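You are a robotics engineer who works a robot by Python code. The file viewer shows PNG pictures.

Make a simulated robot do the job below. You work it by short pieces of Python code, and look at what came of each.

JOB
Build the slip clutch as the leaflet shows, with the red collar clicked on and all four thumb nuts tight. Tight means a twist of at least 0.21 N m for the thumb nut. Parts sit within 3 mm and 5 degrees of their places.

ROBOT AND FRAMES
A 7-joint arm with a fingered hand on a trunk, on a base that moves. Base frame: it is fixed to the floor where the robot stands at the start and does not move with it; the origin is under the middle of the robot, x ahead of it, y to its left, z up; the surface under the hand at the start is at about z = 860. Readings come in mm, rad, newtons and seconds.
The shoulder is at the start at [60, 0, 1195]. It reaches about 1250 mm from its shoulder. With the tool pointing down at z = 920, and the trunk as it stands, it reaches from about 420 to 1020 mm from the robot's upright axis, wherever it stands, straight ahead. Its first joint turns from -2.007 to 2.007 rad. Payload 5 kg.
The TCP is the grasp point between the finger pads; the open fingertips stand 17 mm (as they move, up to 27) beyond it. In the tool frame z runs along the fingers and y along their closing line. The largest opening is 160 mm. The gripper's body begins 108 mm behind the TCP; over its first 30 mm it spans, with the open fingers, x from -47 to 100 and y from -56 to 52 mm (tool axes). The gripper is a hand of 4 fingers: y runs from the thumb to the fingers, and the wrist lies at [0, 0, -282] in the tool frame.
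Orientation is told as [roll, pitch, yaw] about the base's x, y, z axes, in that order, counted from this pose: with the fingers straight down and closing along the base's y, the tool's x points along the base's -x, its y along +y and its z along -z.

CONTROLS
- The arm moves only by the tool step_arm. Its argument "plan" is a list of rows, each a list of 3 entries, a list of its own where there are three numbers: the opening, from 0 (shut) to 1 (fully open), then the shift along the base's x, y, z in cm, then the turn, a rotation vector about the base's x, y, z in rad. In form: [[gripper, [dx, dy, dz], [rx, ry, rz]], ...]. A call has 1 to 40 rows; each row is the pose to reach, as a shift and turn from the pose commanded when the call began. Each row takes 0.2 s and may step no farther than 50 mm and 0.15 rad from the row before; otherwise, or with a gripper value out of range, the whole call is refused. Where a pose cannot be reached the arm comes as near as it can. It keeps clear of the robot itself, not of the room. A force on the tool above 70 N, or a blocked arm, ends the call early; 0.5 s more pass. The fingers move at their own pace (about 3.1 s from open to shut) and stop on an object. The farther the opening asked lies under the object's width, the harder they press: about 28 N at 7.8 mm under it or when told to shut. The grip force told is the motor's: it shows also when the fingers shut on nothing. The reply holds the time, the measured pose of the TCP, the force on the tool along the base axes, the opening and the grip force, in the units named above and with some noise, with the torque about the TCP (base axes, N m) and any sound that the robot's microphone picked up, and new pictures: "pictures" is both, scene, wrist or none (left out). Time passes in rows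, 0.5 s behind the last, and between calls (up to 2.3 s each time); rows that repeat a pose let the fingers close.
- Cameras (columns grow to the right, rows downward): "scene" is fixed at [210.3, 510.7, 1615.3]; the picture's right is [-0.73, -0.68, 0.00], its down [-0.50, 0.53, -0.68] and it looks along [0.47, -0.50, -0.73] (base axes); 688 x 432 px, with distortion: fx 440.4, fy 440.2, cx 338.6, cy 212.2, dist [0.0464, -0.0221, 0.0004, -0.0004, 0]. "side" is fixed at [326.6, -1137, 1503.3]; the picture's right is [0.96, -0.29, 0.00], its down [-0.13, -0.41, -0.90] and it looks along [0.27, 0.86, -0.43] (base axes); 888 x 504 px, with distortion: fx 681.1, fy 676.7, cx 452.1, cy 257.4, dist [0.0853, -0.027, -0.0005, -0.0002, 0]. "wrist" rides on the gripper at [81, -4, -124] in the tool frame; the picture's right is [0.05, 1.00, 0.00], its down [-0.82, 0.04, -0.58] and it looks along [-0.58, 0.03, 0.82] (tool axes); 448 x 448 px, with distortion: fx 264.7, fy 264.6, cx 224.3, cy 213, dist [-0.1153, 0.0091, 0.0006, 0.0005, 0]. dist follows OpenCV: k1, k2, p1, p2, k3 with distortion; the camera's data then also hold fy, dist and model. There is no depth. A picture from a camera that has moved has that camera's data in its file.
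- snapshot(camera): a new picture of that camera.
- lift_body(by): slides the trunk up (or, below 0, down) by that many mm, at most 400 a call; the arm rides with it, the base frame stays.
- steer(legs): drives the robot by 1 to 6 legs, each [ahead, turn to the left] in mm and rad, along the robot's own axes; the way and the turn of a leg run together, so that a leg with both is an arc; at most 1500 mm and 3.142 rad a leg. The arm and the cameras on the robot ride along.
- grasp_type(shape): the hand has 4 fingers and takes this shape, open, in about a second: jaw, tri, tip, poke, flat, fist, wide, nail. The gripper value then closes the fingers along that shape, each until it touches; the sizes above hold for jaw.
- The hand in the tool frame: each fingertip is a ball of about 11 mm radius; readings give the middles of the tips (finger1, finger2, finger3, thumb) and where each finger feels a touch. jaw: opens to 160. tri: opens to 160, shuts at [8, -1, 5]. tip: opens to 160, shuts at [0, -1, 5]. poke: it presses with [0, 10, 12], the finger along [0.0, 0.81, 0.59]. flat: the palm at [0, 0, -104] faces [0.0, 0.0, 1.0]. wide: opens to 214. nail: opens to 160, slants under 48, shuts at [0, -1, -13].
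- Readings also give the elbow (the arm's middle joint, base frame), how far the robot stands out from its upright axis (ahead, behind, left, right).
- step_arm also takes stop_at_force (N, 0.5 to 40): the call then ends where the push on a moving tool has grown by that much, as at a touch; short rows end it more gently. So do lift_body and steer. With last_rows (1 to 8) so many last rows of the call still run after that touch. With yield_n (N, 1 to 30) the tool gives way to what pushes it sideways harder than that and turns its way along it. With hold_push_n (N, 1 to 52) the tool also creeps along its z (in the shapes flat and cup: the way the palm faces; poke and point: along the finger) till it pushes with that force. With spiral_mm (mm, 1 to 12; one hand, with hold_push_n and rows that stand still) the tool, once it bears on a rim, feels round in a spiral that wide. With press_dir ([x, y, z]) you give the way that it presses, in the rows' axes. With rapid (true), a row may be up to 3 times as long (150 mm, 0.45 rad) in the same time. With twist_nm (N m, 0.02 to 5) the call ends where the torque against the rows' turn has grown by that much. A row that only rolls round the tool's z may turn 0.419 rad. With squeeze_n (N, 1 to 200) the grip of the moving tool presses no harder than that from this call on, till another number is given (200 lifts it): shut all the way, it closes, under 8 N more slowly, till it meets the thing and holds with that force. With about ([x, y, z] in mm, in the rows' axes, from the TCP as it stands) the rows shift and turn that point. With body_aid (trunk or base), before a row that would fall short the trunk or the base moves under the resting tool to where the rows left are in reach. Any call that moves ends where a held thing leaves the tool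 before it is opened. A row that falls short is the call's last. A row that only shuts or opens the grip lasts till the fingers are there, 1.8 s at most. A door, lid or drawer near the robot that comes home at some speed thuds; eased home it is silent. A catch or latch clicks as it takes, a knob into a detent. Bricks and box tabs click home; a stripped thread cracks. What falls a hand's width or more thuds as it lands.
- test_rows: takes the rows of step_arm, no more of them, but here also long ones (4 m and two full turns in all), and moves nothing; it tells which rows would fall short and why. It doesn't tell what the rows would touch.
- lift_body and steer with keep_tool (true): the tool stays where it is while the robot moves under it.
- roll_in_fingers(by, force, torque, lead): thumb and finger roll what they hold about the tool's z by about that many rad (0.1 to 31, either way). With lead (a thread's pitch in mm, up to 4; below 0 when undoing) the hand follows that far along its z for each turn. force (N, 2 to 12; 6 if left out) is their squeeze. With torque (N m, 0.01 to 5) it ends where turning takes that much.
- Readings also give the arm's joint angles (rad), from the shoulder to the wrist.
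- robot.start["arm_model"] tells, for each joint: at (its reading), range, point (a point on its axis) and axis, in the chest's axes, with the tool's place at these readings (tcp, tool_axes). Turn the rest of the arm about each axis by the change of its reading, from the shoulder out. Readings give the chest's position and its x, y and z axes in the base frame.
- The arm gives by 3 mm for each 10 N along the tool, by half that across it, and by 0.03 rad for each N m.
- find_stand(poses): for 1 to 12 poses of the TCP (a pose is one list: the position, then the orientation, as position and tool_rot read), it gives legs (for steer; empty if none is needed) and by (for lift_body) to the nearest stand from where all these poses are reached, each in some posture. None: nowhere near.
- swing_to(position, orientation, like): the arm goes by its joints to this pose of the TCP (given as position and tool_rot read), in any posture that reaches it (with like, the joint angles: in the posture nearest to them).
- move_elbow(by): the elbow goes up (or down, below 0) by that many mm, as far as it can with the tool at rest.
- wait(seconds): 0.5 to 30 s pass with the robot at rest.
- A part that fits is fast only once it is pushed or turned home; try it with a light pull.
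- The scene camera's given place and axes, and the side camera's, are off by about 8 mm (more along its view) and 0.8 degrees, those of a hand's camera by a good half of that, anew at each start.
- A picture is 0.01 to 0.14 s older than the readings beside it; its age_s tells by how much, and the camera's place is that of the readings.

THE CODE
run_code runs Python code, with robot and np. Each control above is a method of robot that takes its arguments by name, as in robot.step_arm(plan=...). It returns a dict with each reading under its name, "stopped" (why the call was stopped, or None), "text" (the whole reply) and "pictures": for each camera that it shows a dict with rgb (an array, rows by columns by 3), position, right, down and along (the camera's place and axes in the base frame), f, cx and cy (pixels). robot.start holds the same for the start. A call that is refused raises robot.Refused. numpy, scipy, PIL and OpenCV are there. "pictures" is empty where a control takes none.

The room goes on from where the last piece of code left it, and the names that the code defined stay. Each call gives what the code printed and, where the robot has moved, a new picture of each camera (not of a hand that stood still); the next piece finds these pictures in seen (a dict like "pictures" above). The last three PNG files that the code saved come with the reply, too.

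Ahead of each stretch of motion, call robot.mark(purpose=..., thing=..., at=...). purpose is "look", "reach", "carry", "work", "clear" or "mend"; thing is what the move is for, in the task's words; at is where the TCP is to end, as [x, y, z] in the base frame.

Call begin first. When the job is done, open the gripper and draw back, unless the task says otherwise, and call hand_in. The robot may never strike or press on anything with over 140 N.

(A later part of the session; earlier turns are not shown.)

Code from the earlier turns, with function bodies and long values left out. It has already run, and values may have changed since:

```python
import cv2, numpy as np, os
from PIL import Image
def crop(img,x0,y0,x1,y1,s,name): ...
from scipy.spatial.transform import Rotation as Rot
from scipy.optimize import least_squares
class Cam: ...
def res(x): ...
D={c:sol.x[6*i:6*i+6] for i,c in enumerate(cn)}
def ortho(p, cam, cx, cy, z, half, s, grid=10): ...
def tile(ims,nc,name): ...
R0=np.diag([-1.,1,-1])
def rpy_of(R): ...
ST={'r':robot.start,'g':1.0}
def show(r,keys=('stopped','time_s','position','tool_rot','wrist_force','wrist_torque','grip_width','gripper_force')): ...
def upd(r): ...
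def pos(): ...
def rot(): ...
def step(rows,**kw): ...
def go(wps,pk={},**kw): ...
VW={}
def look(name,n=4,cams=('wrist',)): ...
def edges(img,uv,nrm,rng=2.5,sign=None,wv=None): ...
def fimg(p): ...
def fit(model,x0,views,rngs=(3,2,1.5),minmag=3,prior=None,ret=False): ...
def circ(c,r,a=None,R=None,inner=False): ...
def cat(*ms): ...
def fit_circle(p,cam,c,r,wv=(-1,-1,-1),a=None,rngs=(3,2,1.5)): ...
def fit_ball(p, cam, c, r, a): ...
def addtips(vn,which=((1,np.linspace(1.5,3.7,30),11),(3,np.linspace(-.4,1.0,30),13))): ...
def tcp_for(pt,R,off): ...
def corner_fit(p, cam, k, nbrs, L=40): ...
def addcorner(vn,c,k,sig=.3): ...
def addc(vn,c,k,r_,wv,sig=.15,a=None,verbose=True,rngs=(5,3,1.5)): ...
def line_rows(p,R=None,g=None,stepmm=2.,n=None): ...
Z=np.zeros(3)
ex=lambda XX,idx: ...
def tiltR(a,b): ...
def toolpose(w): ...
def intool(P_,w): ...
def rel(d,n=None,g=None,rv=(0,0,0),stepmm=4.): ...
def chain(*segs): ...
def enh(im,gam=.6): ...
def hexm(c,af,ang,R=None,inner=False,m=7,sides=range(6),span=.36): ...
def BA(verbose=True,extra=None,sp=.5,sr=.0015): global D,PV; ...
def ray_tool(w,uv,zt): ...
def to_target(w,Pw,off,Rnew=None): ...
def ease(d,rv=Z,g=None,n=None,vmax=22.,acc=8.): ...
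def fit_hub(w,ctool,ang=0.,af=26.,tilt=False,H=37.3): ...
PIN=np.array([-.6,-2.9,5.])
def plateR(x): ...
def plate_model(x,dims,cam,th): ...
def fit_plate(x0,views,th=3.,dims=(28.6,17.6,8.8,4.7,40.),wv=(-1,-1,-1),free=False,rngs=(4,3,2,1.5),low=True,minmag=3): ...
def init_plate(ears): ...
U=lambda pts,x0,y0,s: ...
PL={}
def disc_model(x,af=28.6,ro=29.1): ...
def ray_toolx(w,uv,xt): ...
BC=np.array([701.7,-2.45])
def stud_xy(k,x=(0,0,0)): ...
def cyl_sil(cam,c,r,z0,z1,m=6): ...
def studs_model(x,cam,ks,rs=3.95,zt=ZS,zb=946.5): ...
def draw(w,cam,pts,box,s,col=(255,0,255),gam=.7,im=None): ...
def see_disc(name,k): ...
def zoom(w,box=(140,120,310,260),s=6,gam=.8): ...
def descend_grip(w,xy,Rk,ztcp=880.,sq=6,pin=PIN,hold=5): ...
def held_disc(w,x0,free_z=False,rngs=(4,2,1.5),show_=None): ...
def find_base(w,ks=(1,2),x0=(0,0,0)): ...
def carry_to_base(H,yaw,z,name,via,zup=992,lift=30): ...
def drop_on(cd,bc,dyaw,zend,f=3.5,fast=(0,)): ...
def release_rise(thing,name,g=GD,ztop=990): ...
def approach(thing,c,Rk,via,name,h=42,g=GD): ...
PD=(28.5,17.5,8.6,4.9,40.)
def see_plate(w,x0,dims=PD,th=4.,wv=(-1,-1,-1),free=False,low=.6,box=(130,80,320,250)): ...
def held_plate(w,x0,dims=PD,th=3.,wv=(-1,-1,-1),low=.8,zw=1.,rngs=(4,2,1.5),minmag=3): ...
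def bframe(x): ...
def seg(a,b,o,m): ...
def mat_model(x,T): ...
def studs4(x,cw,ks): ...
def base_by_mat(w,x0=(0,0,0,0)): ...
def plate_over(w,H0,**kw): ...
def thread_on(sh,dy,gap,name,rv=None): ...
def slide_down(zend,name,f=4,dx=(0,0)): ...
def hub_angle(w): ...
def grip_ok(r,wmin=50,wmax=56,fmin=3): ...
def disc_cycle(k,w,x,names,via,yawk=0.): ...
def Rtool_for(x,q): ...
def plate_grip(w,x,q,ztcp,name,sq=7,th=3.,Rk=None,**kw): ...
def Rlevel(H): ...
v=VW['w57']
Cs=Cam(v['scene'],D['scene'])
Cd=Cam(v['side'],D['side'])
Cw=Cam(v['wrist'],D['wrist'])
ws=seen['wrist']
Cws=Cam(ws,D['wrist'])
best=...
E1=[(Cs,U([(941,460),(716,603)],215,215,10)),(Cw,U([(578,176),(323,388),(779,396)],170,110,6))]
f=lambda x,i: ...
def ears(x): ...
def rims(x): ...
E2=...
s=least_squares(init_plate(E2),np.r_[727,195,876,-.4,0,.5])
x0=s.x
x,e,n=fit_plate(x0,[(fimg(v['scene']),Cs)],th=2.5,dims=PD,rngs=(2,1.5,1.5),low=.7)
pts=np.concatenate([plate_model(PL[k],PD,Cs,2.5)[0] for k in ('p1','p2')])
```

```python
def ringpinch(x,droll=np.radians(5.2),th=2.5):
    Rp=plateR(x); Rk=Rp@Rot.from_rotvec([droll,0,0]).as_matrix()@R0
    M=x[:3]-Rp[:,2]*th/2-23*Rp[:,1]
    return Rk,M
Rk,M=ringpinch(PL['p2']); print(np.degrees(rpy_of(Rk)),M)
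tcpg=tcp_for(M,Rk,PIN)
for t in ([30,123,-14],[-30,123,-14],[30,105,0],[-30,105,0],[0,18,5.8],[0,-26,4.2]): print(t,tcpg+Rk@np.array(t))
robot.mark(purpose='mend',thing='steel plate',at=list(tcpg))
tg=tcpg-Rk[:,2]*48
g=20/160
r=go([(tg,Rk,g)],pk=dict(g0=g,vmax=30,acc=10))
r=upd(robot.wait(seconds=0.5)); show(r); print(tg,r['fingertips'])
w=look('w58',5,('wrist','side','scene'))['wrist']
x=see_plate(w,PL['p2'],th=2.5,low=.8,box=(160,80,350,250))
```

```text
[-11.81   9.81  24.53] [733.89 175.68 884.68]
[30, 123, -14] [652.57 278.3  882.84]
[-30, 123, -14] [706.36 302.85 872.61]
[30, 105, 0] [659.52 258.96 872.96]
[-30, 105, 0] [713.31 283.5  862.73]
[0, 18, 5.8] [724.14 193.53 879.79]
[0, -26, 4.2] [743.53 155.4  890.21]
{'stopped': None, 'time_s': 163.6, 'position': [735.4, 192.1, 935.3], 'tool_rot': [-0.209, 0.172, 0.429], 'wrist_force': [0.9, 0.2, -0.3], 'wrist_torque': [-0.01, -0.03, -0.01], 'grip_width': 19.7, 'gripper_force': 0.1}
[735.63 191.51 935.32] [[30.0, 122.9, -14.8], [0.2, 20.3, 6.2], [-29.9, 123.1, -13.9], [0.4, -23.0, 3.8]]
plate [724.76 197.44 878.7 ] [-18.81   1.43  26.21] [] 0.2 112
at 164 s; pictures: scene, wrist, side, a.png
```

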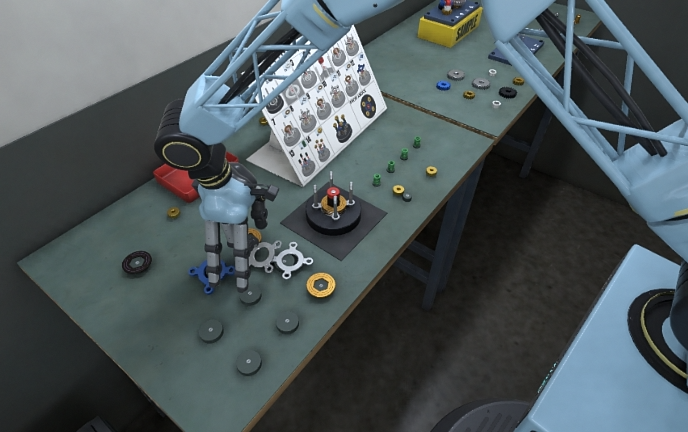

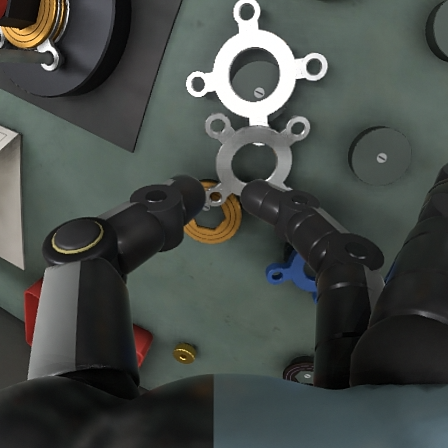

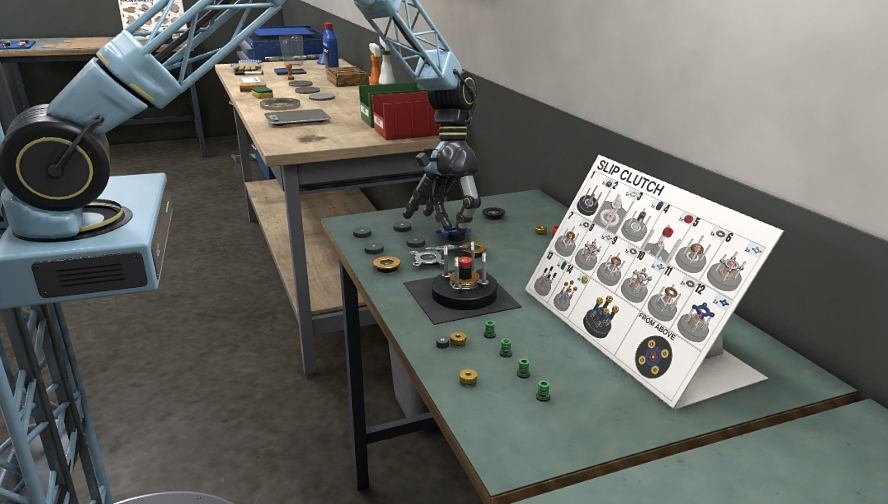

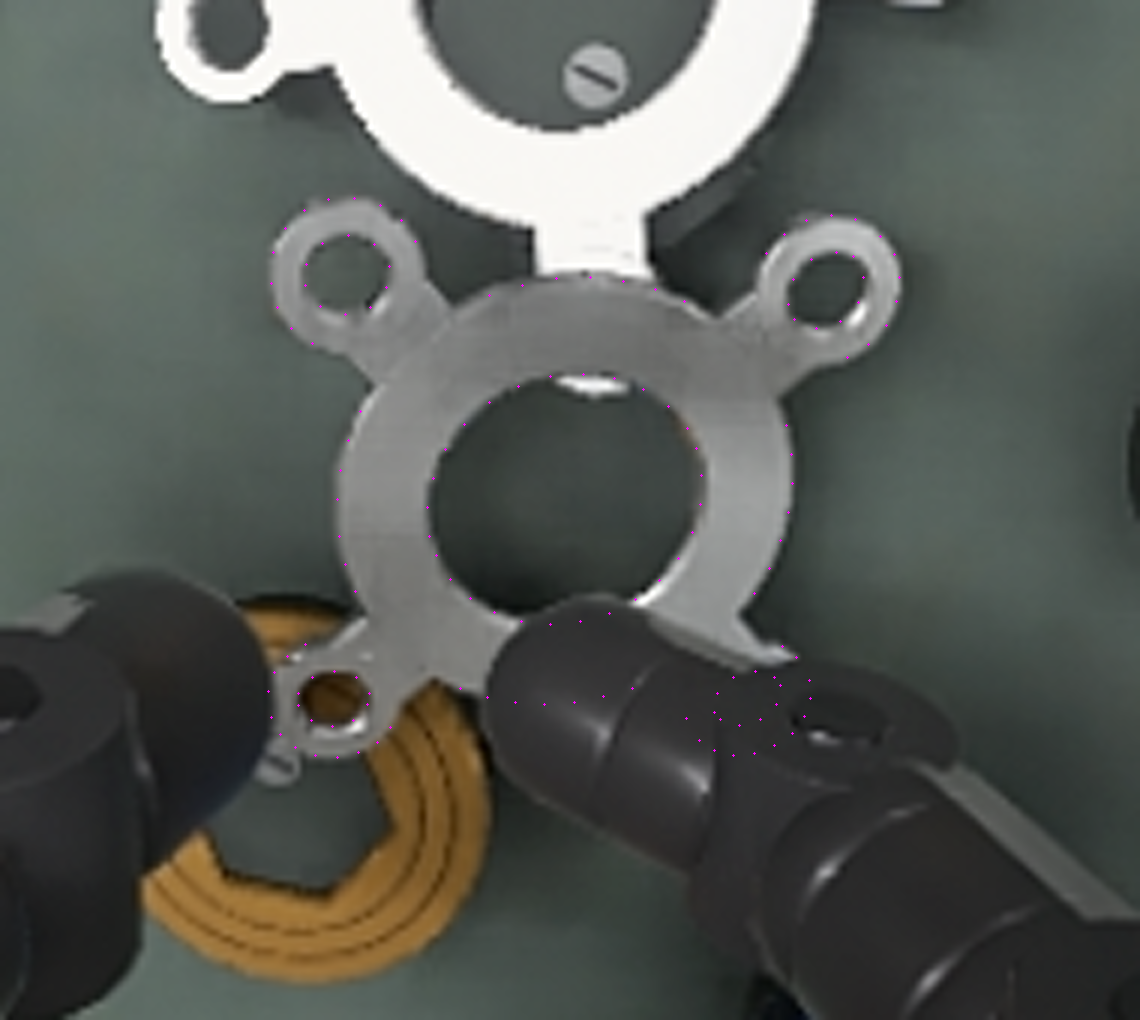

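```python
v=look('w59',4,('wrist','side','scene'))
Image.fromarray(v['wrist']['rgb']).resize((896,896),Image.LANCZOS).save('a.png')
Image.fromarray(v['side']['rgb']).save('b.png')
Image.fromarray(v['scene']['rgb']).resize((1376,864),Image.LANCZOS).save('c.png')
```

```text
at 164 s; pictures: a.png, b.png, c.png
```

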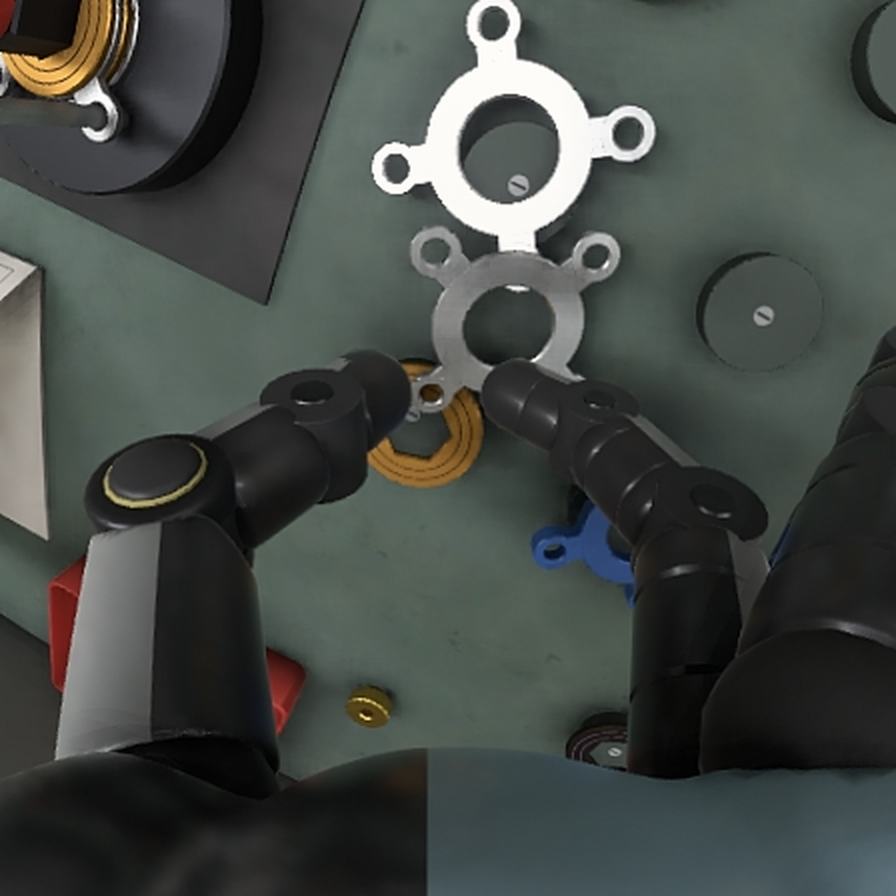

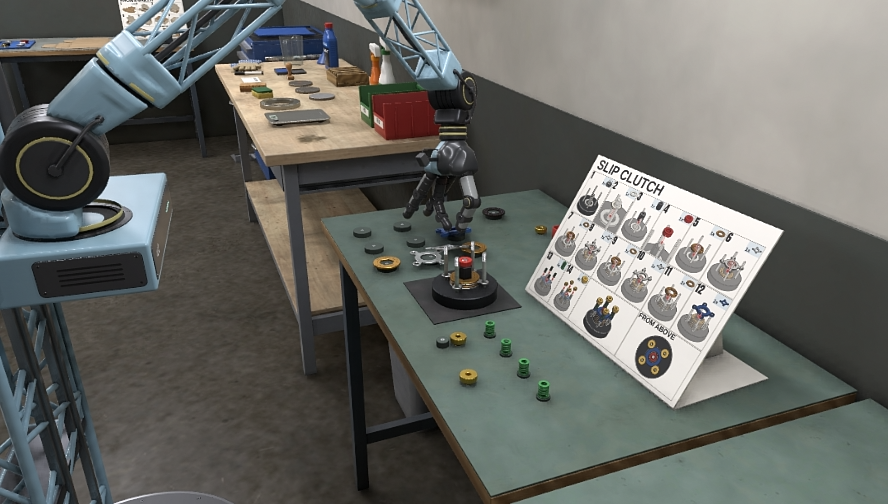

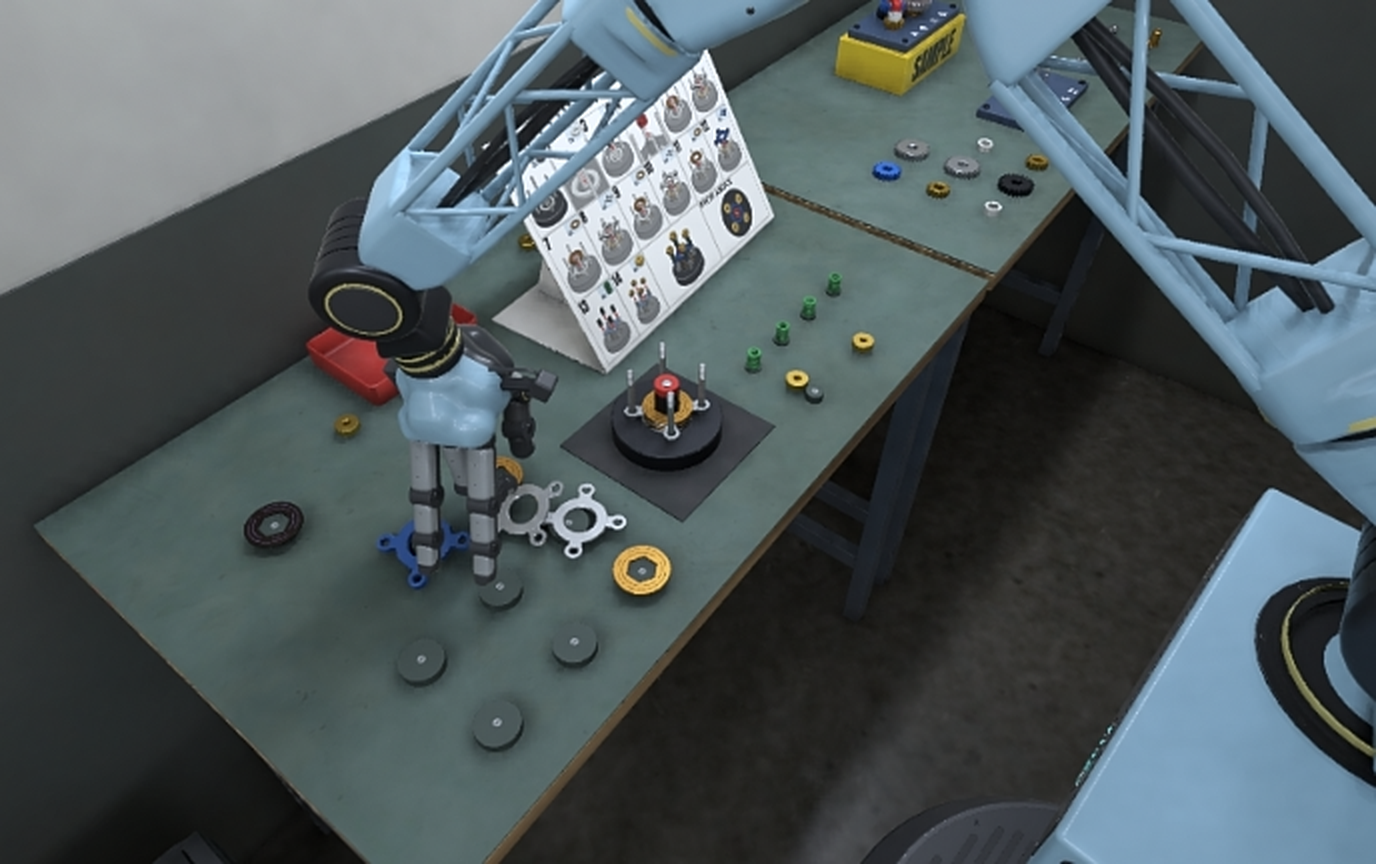

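```python
w=VW['w59']['wrist']
x2=see_plate(w,x,th=2.5,box=(180,90,330,230))
Rk,M=ringpinch(x2); print(rpy_of(Rk),M)
d,rv=to_target(w,M+Rk[:,2]*0.8,PIN,Rk); print(d,rv)
p_,R_=toolpose(w); print(p_,pos())
tc=p_+d
for nm,o in dict(f=(0,18,5),t=(0,-24,5),s1=(30,123,-14),s2=(-30,123,-14),s1b=(30,95,4),s2b=(-30,95,4)).items(): print(nm,(tc+Rk@np.array(o)).round(1))
print(ST['r']['fingertips'])
```

```text
plate [724.71 197.41 878.63] [-18.77   1.43  26.27] [] 0.2 112
[-0.19  0.17  0.43] [734.94 177.44 883.84]
[ -2.4  -11.69 -46.84] [0.01 0.   0.  ]
[735.8  192.44 934.28] [735.4 192.1 935.3]
f [725.1 195.3 879.2]
t [743.7 158.5 887.2]
s1 [653.1 279.5 882.5]
s2 [706.8 304.4 872.6]
s1b [664.3 250.6 870.4]
s2b [718.  275.5 860.5]
[[30.0, 122.9, -14.8], [0.2, 20.3, 6.2], [-29.9, 123.1, -13.9], [0.4, -23.0, 3.8]]
at 164 s; pictures: a.png
```

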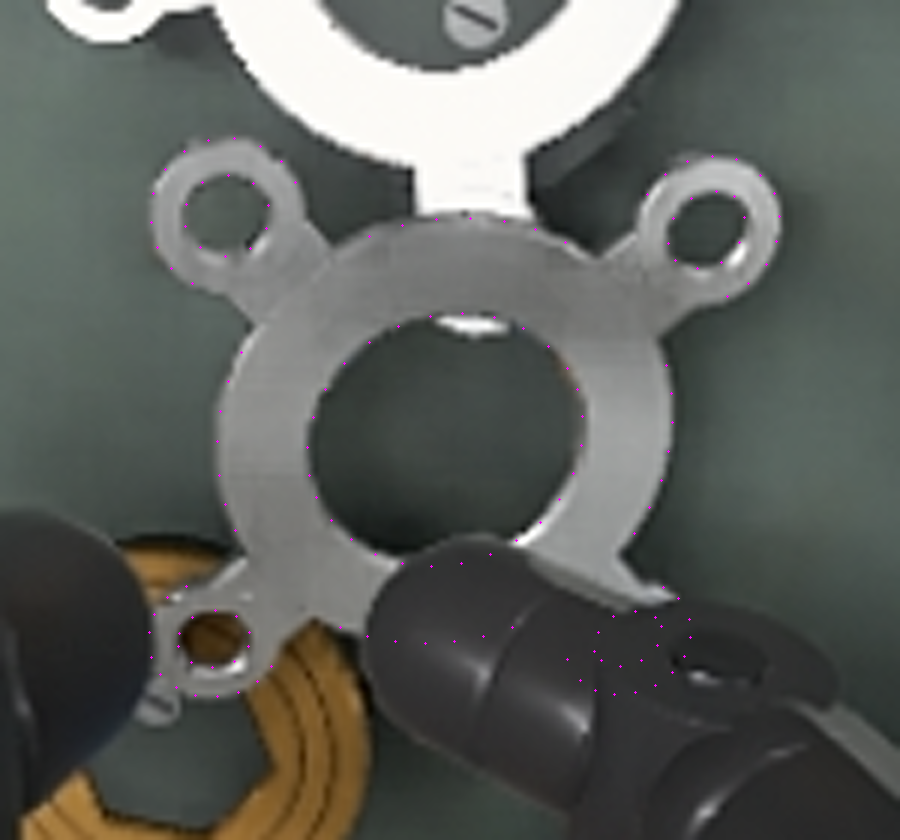

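```python
x=x2
robot.mark(purpose='mend',thing='steel plate',at=list(tc))
rows=chain(rel(d*0.8,5,rv=rv),rel(d*0.2,3))
r=step(rows,stop_at_force=4); show(r); print(r.get('touch'),r['fingertips'])
v=look('w60',4,('wrist','side')); w=v['wrist']
x3=see_plate(w,x,th=2.5,box=(160,110,330,270))
Rk3,M3=ringpinch(x3); print('ring in tool',intool(M3,w),'centre',intool(x3[:3],w))
crop(v['side']['rgb'],390,200,510,290,9,'b.png')
```

```text
{'stopped': None, 'time_s': 166.1, 'position': [731.7, 180.1, 888.1], 'tool_rot': [-0.197, 0.167, 0.427], 'wrist_force': [0.2, -0.7, -0.1], 'wrist_torque': [0.02, 0.02, -0.01], 'grip_width': 19.7, 'gripper_force': 0.0}
None [[30.0, 122.9, -14.8], [0.2, 20.3, 6.2], [-29.9, 123.1, -13.9], [0.4, -23.0, 3.8]]
plate [725.07 195.81 880.18] [-18.72   1.49  26.17] [] 0.27 104
ring in tool [-1.02 -2.92  3.13] centre [-0.92 20.1   3.91]
at 166 s; pictures: scene, wrist, side, a.png, b.png
```

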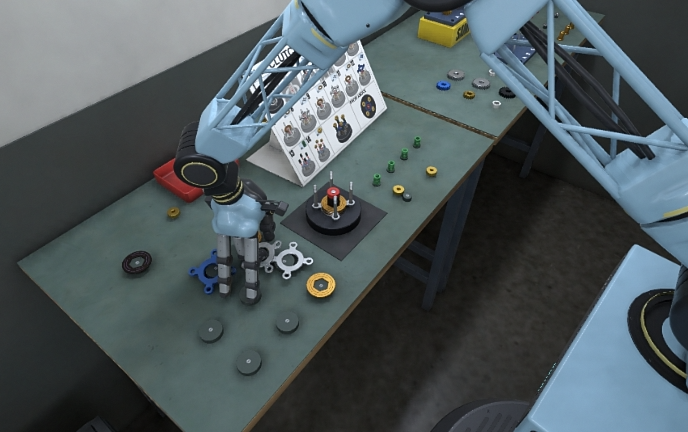

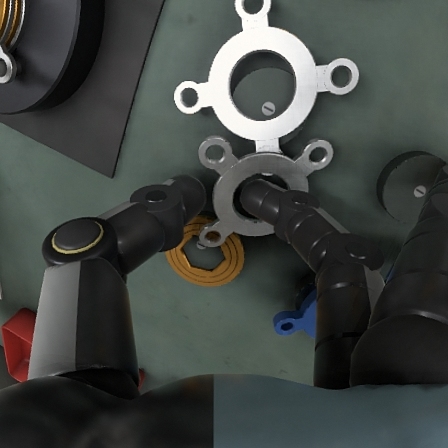

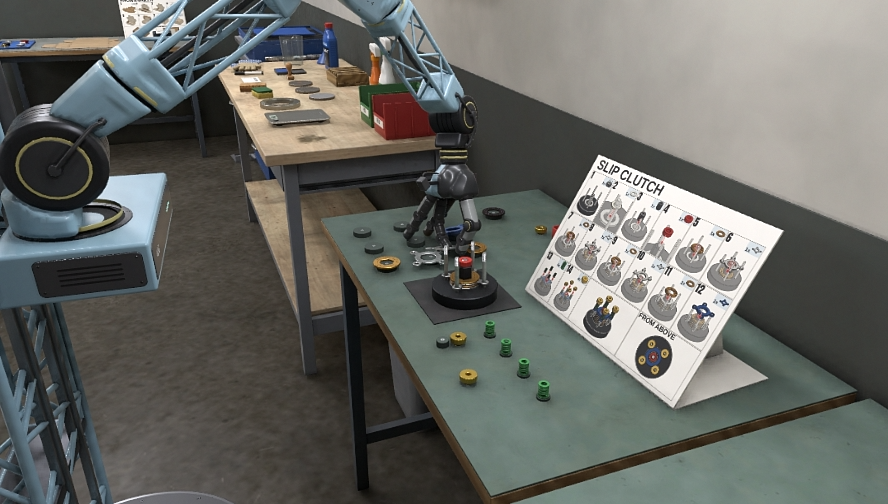

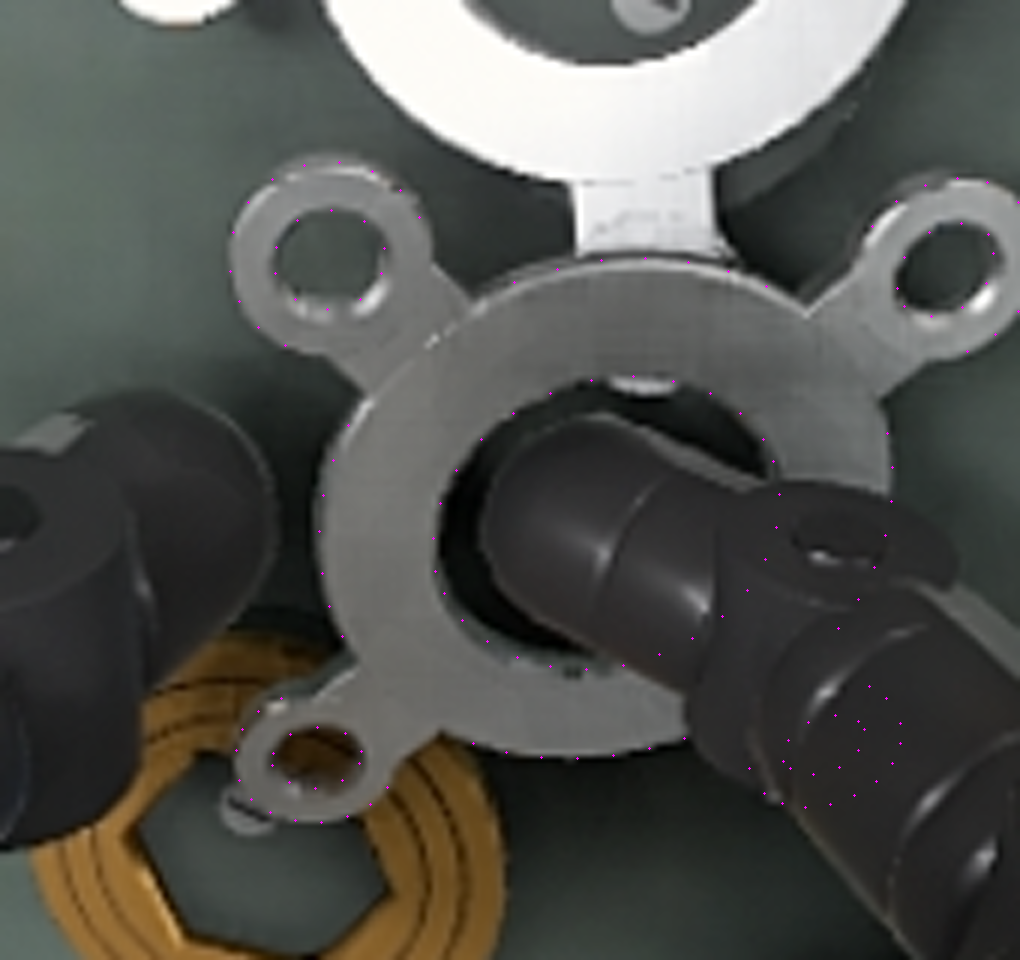

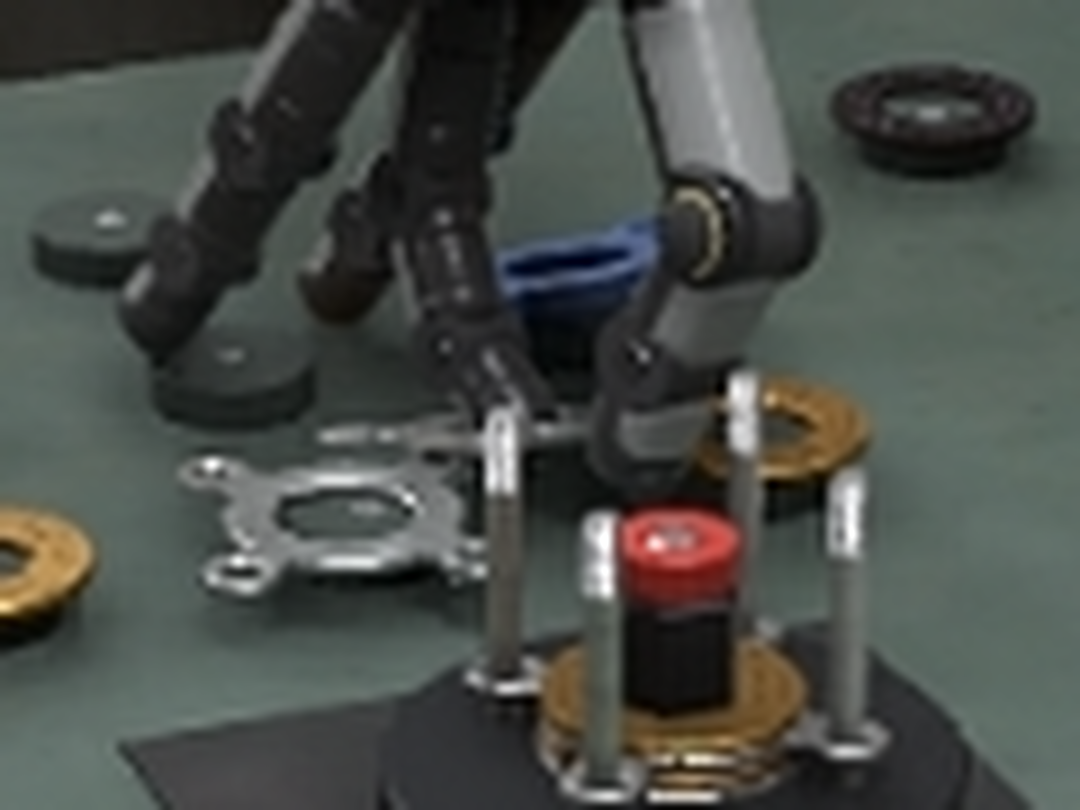

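```python
d0=rot()@np.array([0,0,-0.6])
r=step([[0,d0/10,Z]]*4,squeeze_n=8); show(r); print(r.get('touch'),r['fingertips'],r.get('heard'))
v=look('w61',4,('wrist','side')); w=v['wrist']
p_,R_=toolpose(w)
e_=Rot.from_matrix((R_@R0).T@plateR(x3)).as_rotvec()
H0,Rp,cp,pts=held_plate(w,np.r_[intool(x3[:3],w),e_],zw=.05,th=2.5,rngs=(6,4,2,1.5))
Image.fromarray(draw(w,Cam(w,D['wrist']),pts,np.array([160,110,345,270]),6)).save('a.png')
crop(v['side']['rgb'],390,200,510,290,9,'b.png')
```

```text
{'stopped': None, 'time_s': 167.8, 'position': [730.6, 180.8, 890.8], 'tool_rot': [-0.175, 0.169, 0.433], 'wrist_force': [-1.2, 2.6, 7.0], 'wrist_torque': [0.64, 0.42, -0.05], 'grip_width': 6.5, 'gripper_force': 8.1}
[[29.7, 112.3, 4.5], [-0.6, 4.9, 6.2], [-32.5, 109.2, 7.3], [-0.2, -6.1, 4.6]] [[29.4, 109.8, -2.9], [-0.1, 13.1, 7.4], [-29.5, 108.4, -2.0], [0.3, -16.1, 3.7]] None
held [-1.25 20.15  4.83] [-7.7   1.09 -0.97] 0.24 98
at 168 s; pictures: scene, wrist, side, a.png, b.png
```

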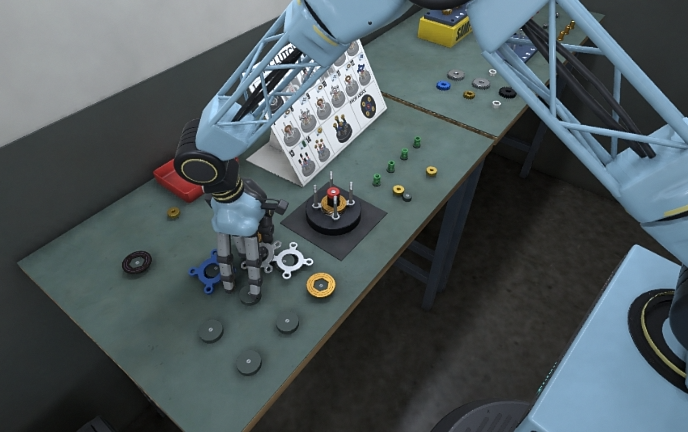

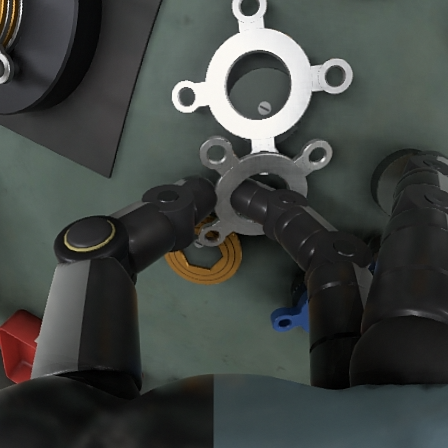

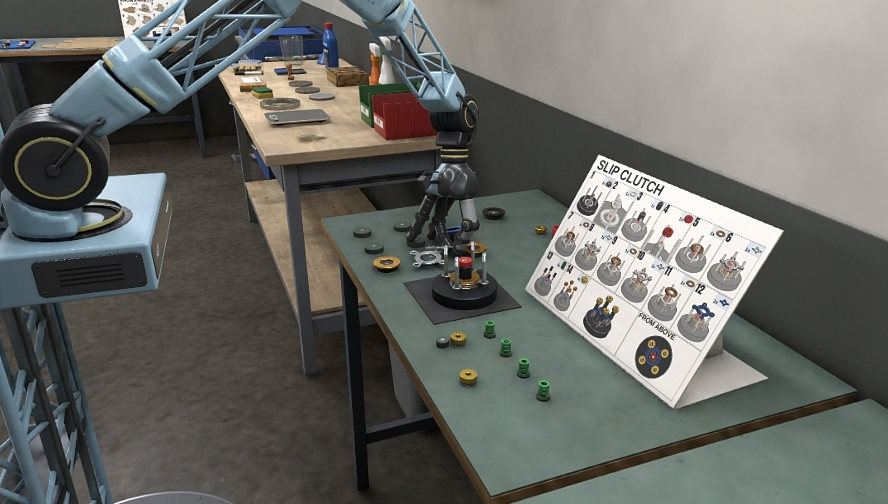

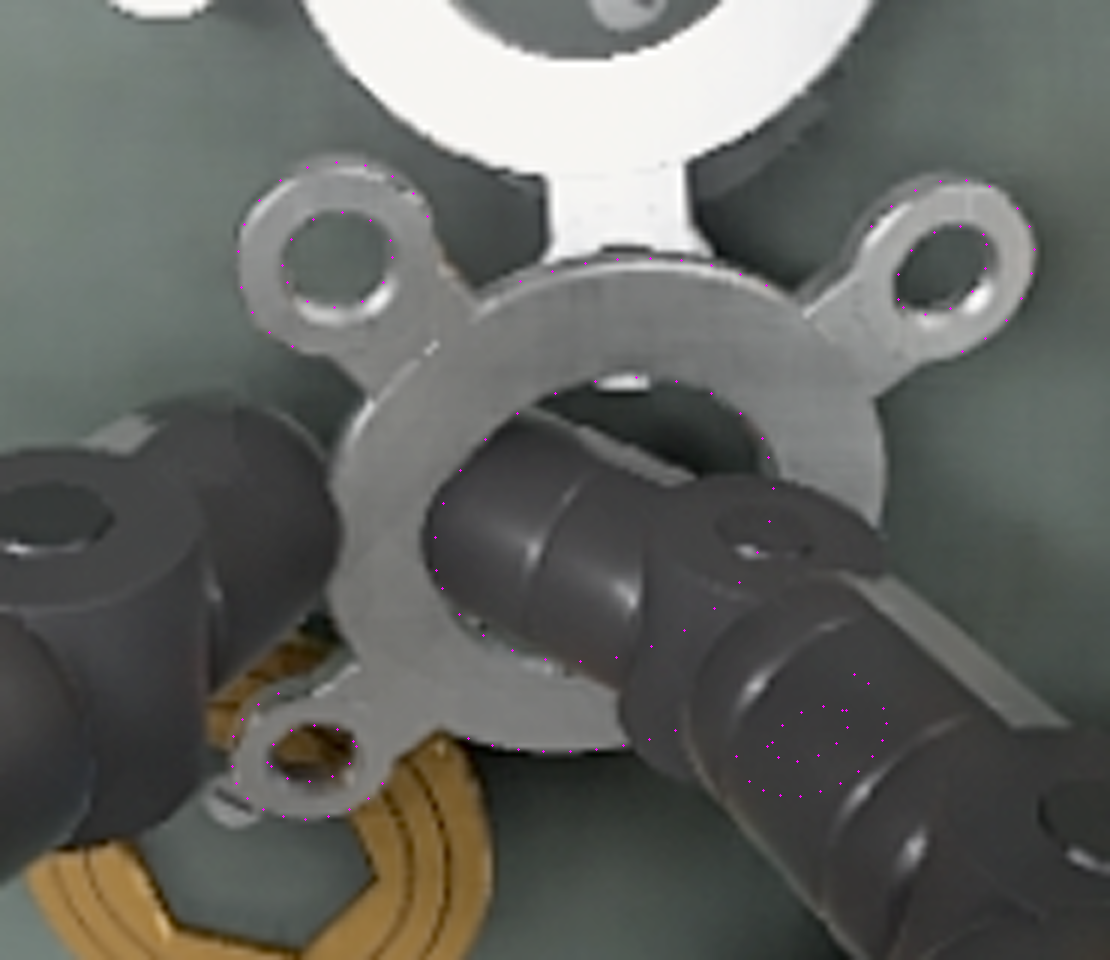

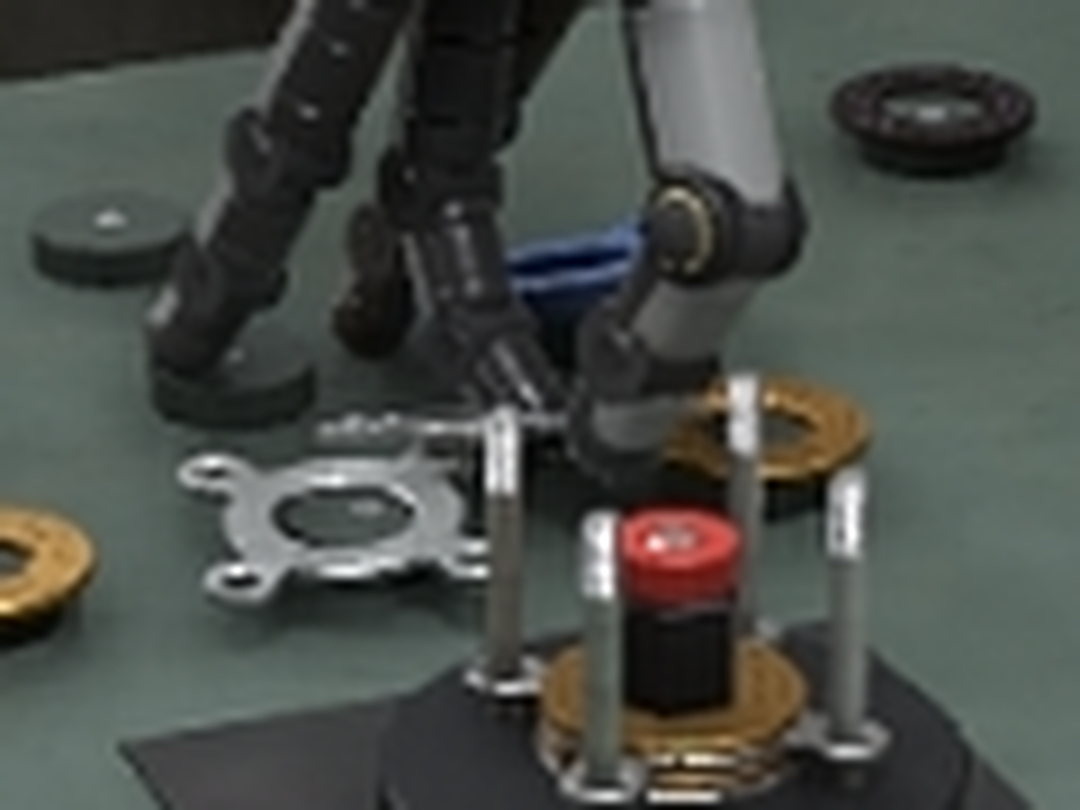

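```python
r=step(chain(rel([0,0,12],4),rel([0,0,20],3)),squeeze_n=12); show(r); print(r.get('touch'),r['fingertips'],r.get('heard'))
v=look('w62',4,('wrist','side')); w=v['wrist']
H1,Rp,cp,pts=held_plate(w,H0,zw=.05,th=2.5,rngs=(6,4,2,1.5))
Image.fromarray(draw(w,Cam(w,D['wrist']),pts,np.array([160,110,345,270]),6)).save('a.png')
crop(v['side']['rgb'],390,200,510,290,9,'b.png')
```

```text
{'stopped': None, 'time_s': 169.6, 'position': [733.3, 180.4, 920.7], 'tool_rot': [-0.193, 0.166, 0.43], 'wrist_force': [-1.0, -0.5, -1.0], 'wrist_torque': [0.0, -0.04, 0.0], 'grip_width': 5.8, 'gripper_force': 11.6}
[None, [0.4, 5.2, 5.7], None, [-0.1, -5.5, 4.5]] [[29.8, 103.8, 1.3], [-0.1, 13.1, 7.4], [-30.6, 93.9, 4.9], [0.3, -16.1, 3.7]] None
held [-1.43 20.26  5.1 ] [-6.9   0.66 -0.53] 0.32 96
at 170 s; pictures: scene, wrist, side, a.png, b.png
```

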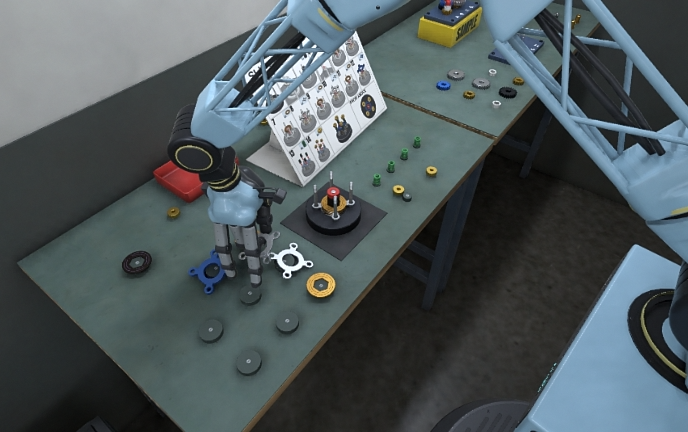

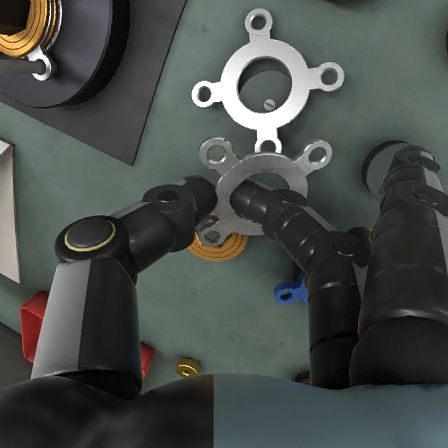

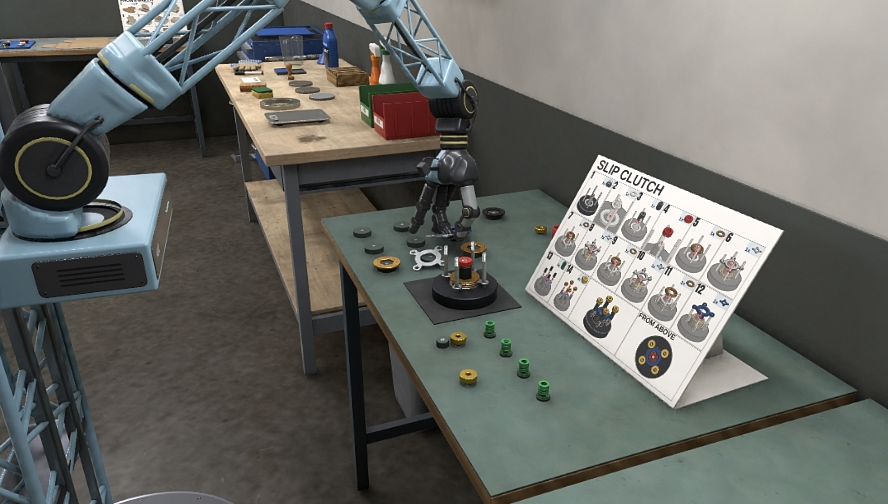

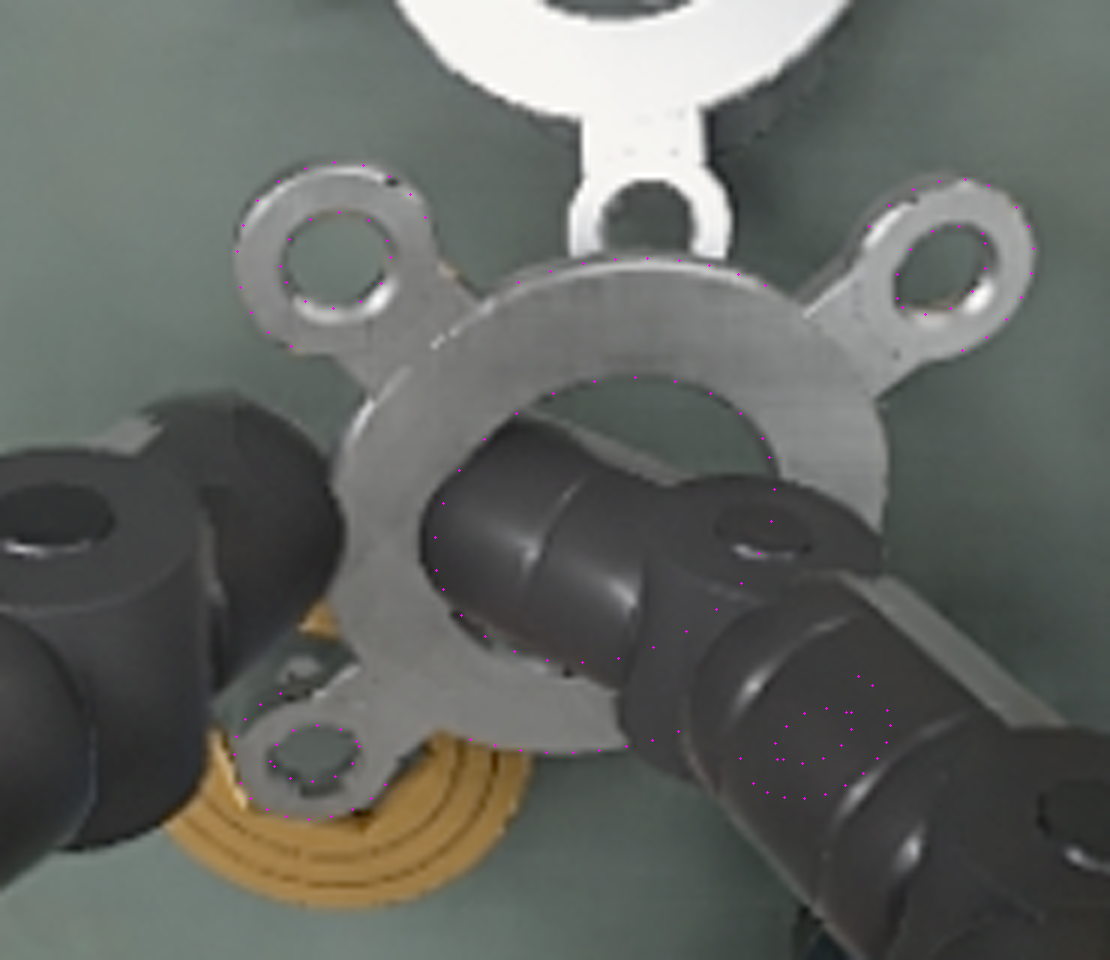

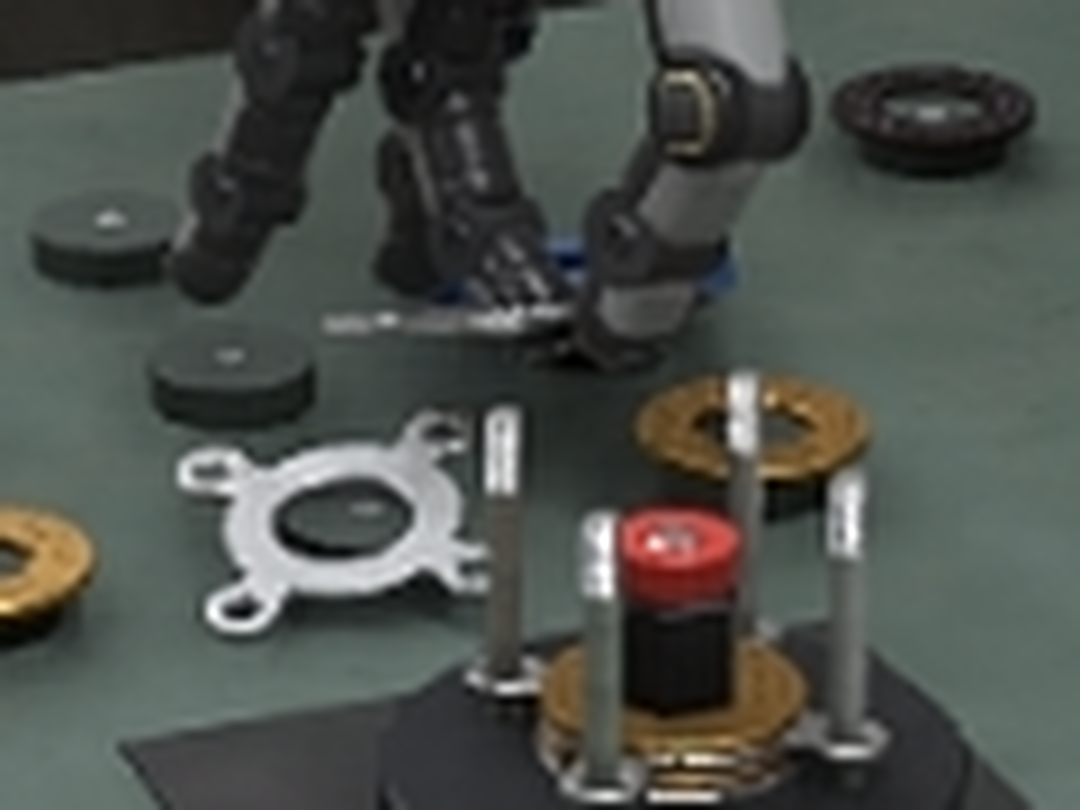

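```python
def carry2(H,Rn,ztop,name,via,zup=995,lift=20,vmax=26,acc=6):
    tg=np.r_[BC+[.4,.2],ztop]-Rn@np.array(H[:3]); p=pos()
    wps=([(p+[0,0,lift],None,0)] if lift else [])+via+[([tg[0],tg[1],zup],Rn,0),(tg,Rn,0)]
    r=go(wps,pk=dict(vmax=vmax,acc=acc,blend=22))
    if r['stopped']: show(r); raise Exception(r['stopped'])
    r=upd(robot.wait(seconds=0.5)); show(r); print(tg,r.get('touch'),r.get('heard'))
    return look(name,5,('wrist','side'))['wrist']
Rn=Rlevel(H1); print(rpy_of(Rn))
robot.mark(purpose='carry',thing='steel plate',at=[703,-22,958])
w=carry2(H1,Rn,971,'w63',[([722,105,995],None,0)])
H2,sh,dy,gap=plate_over(w,H1,th=2.5,zw=.3)
crop(VW['w63']['side']['rgb'],425,200,510,310,9,'b.png')
```

```text
[ 0.12 -0.01  0.09]
{'stopped': None, 'time_s': 173.3, 'position': [702.9, -24.7, 973.4], 'tool_rot': [0.119, -0.015, 0.099], 'wrist_force': [0.3, 0.0, -1.1], 'wrist_torque': [-0.07, 0.02, -0.02], 'grip_width': 5.8, 'gripper_force': 12.4}
[702.6  -23.02 973.61] [None, [0.1, 5.2, 5.9], None, [-0.9, -6.7, 4.6]] None
held [-1.24 20.37  5.18] [-8.75  1.08 -0.92] 0.4 98
mat [-0.16  0.23 -1.46] 0.06 0.13 78
plate centre [702.67  -2.57 969.37] base [701.54  -2.22] shift [-1.13  0.4 ] dyaw 0.21 normal [-0.    0.03  1.  ] gap 6.275335857406844
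at 173 s; pictures: scene, wrist, side, a.png, b.png
```

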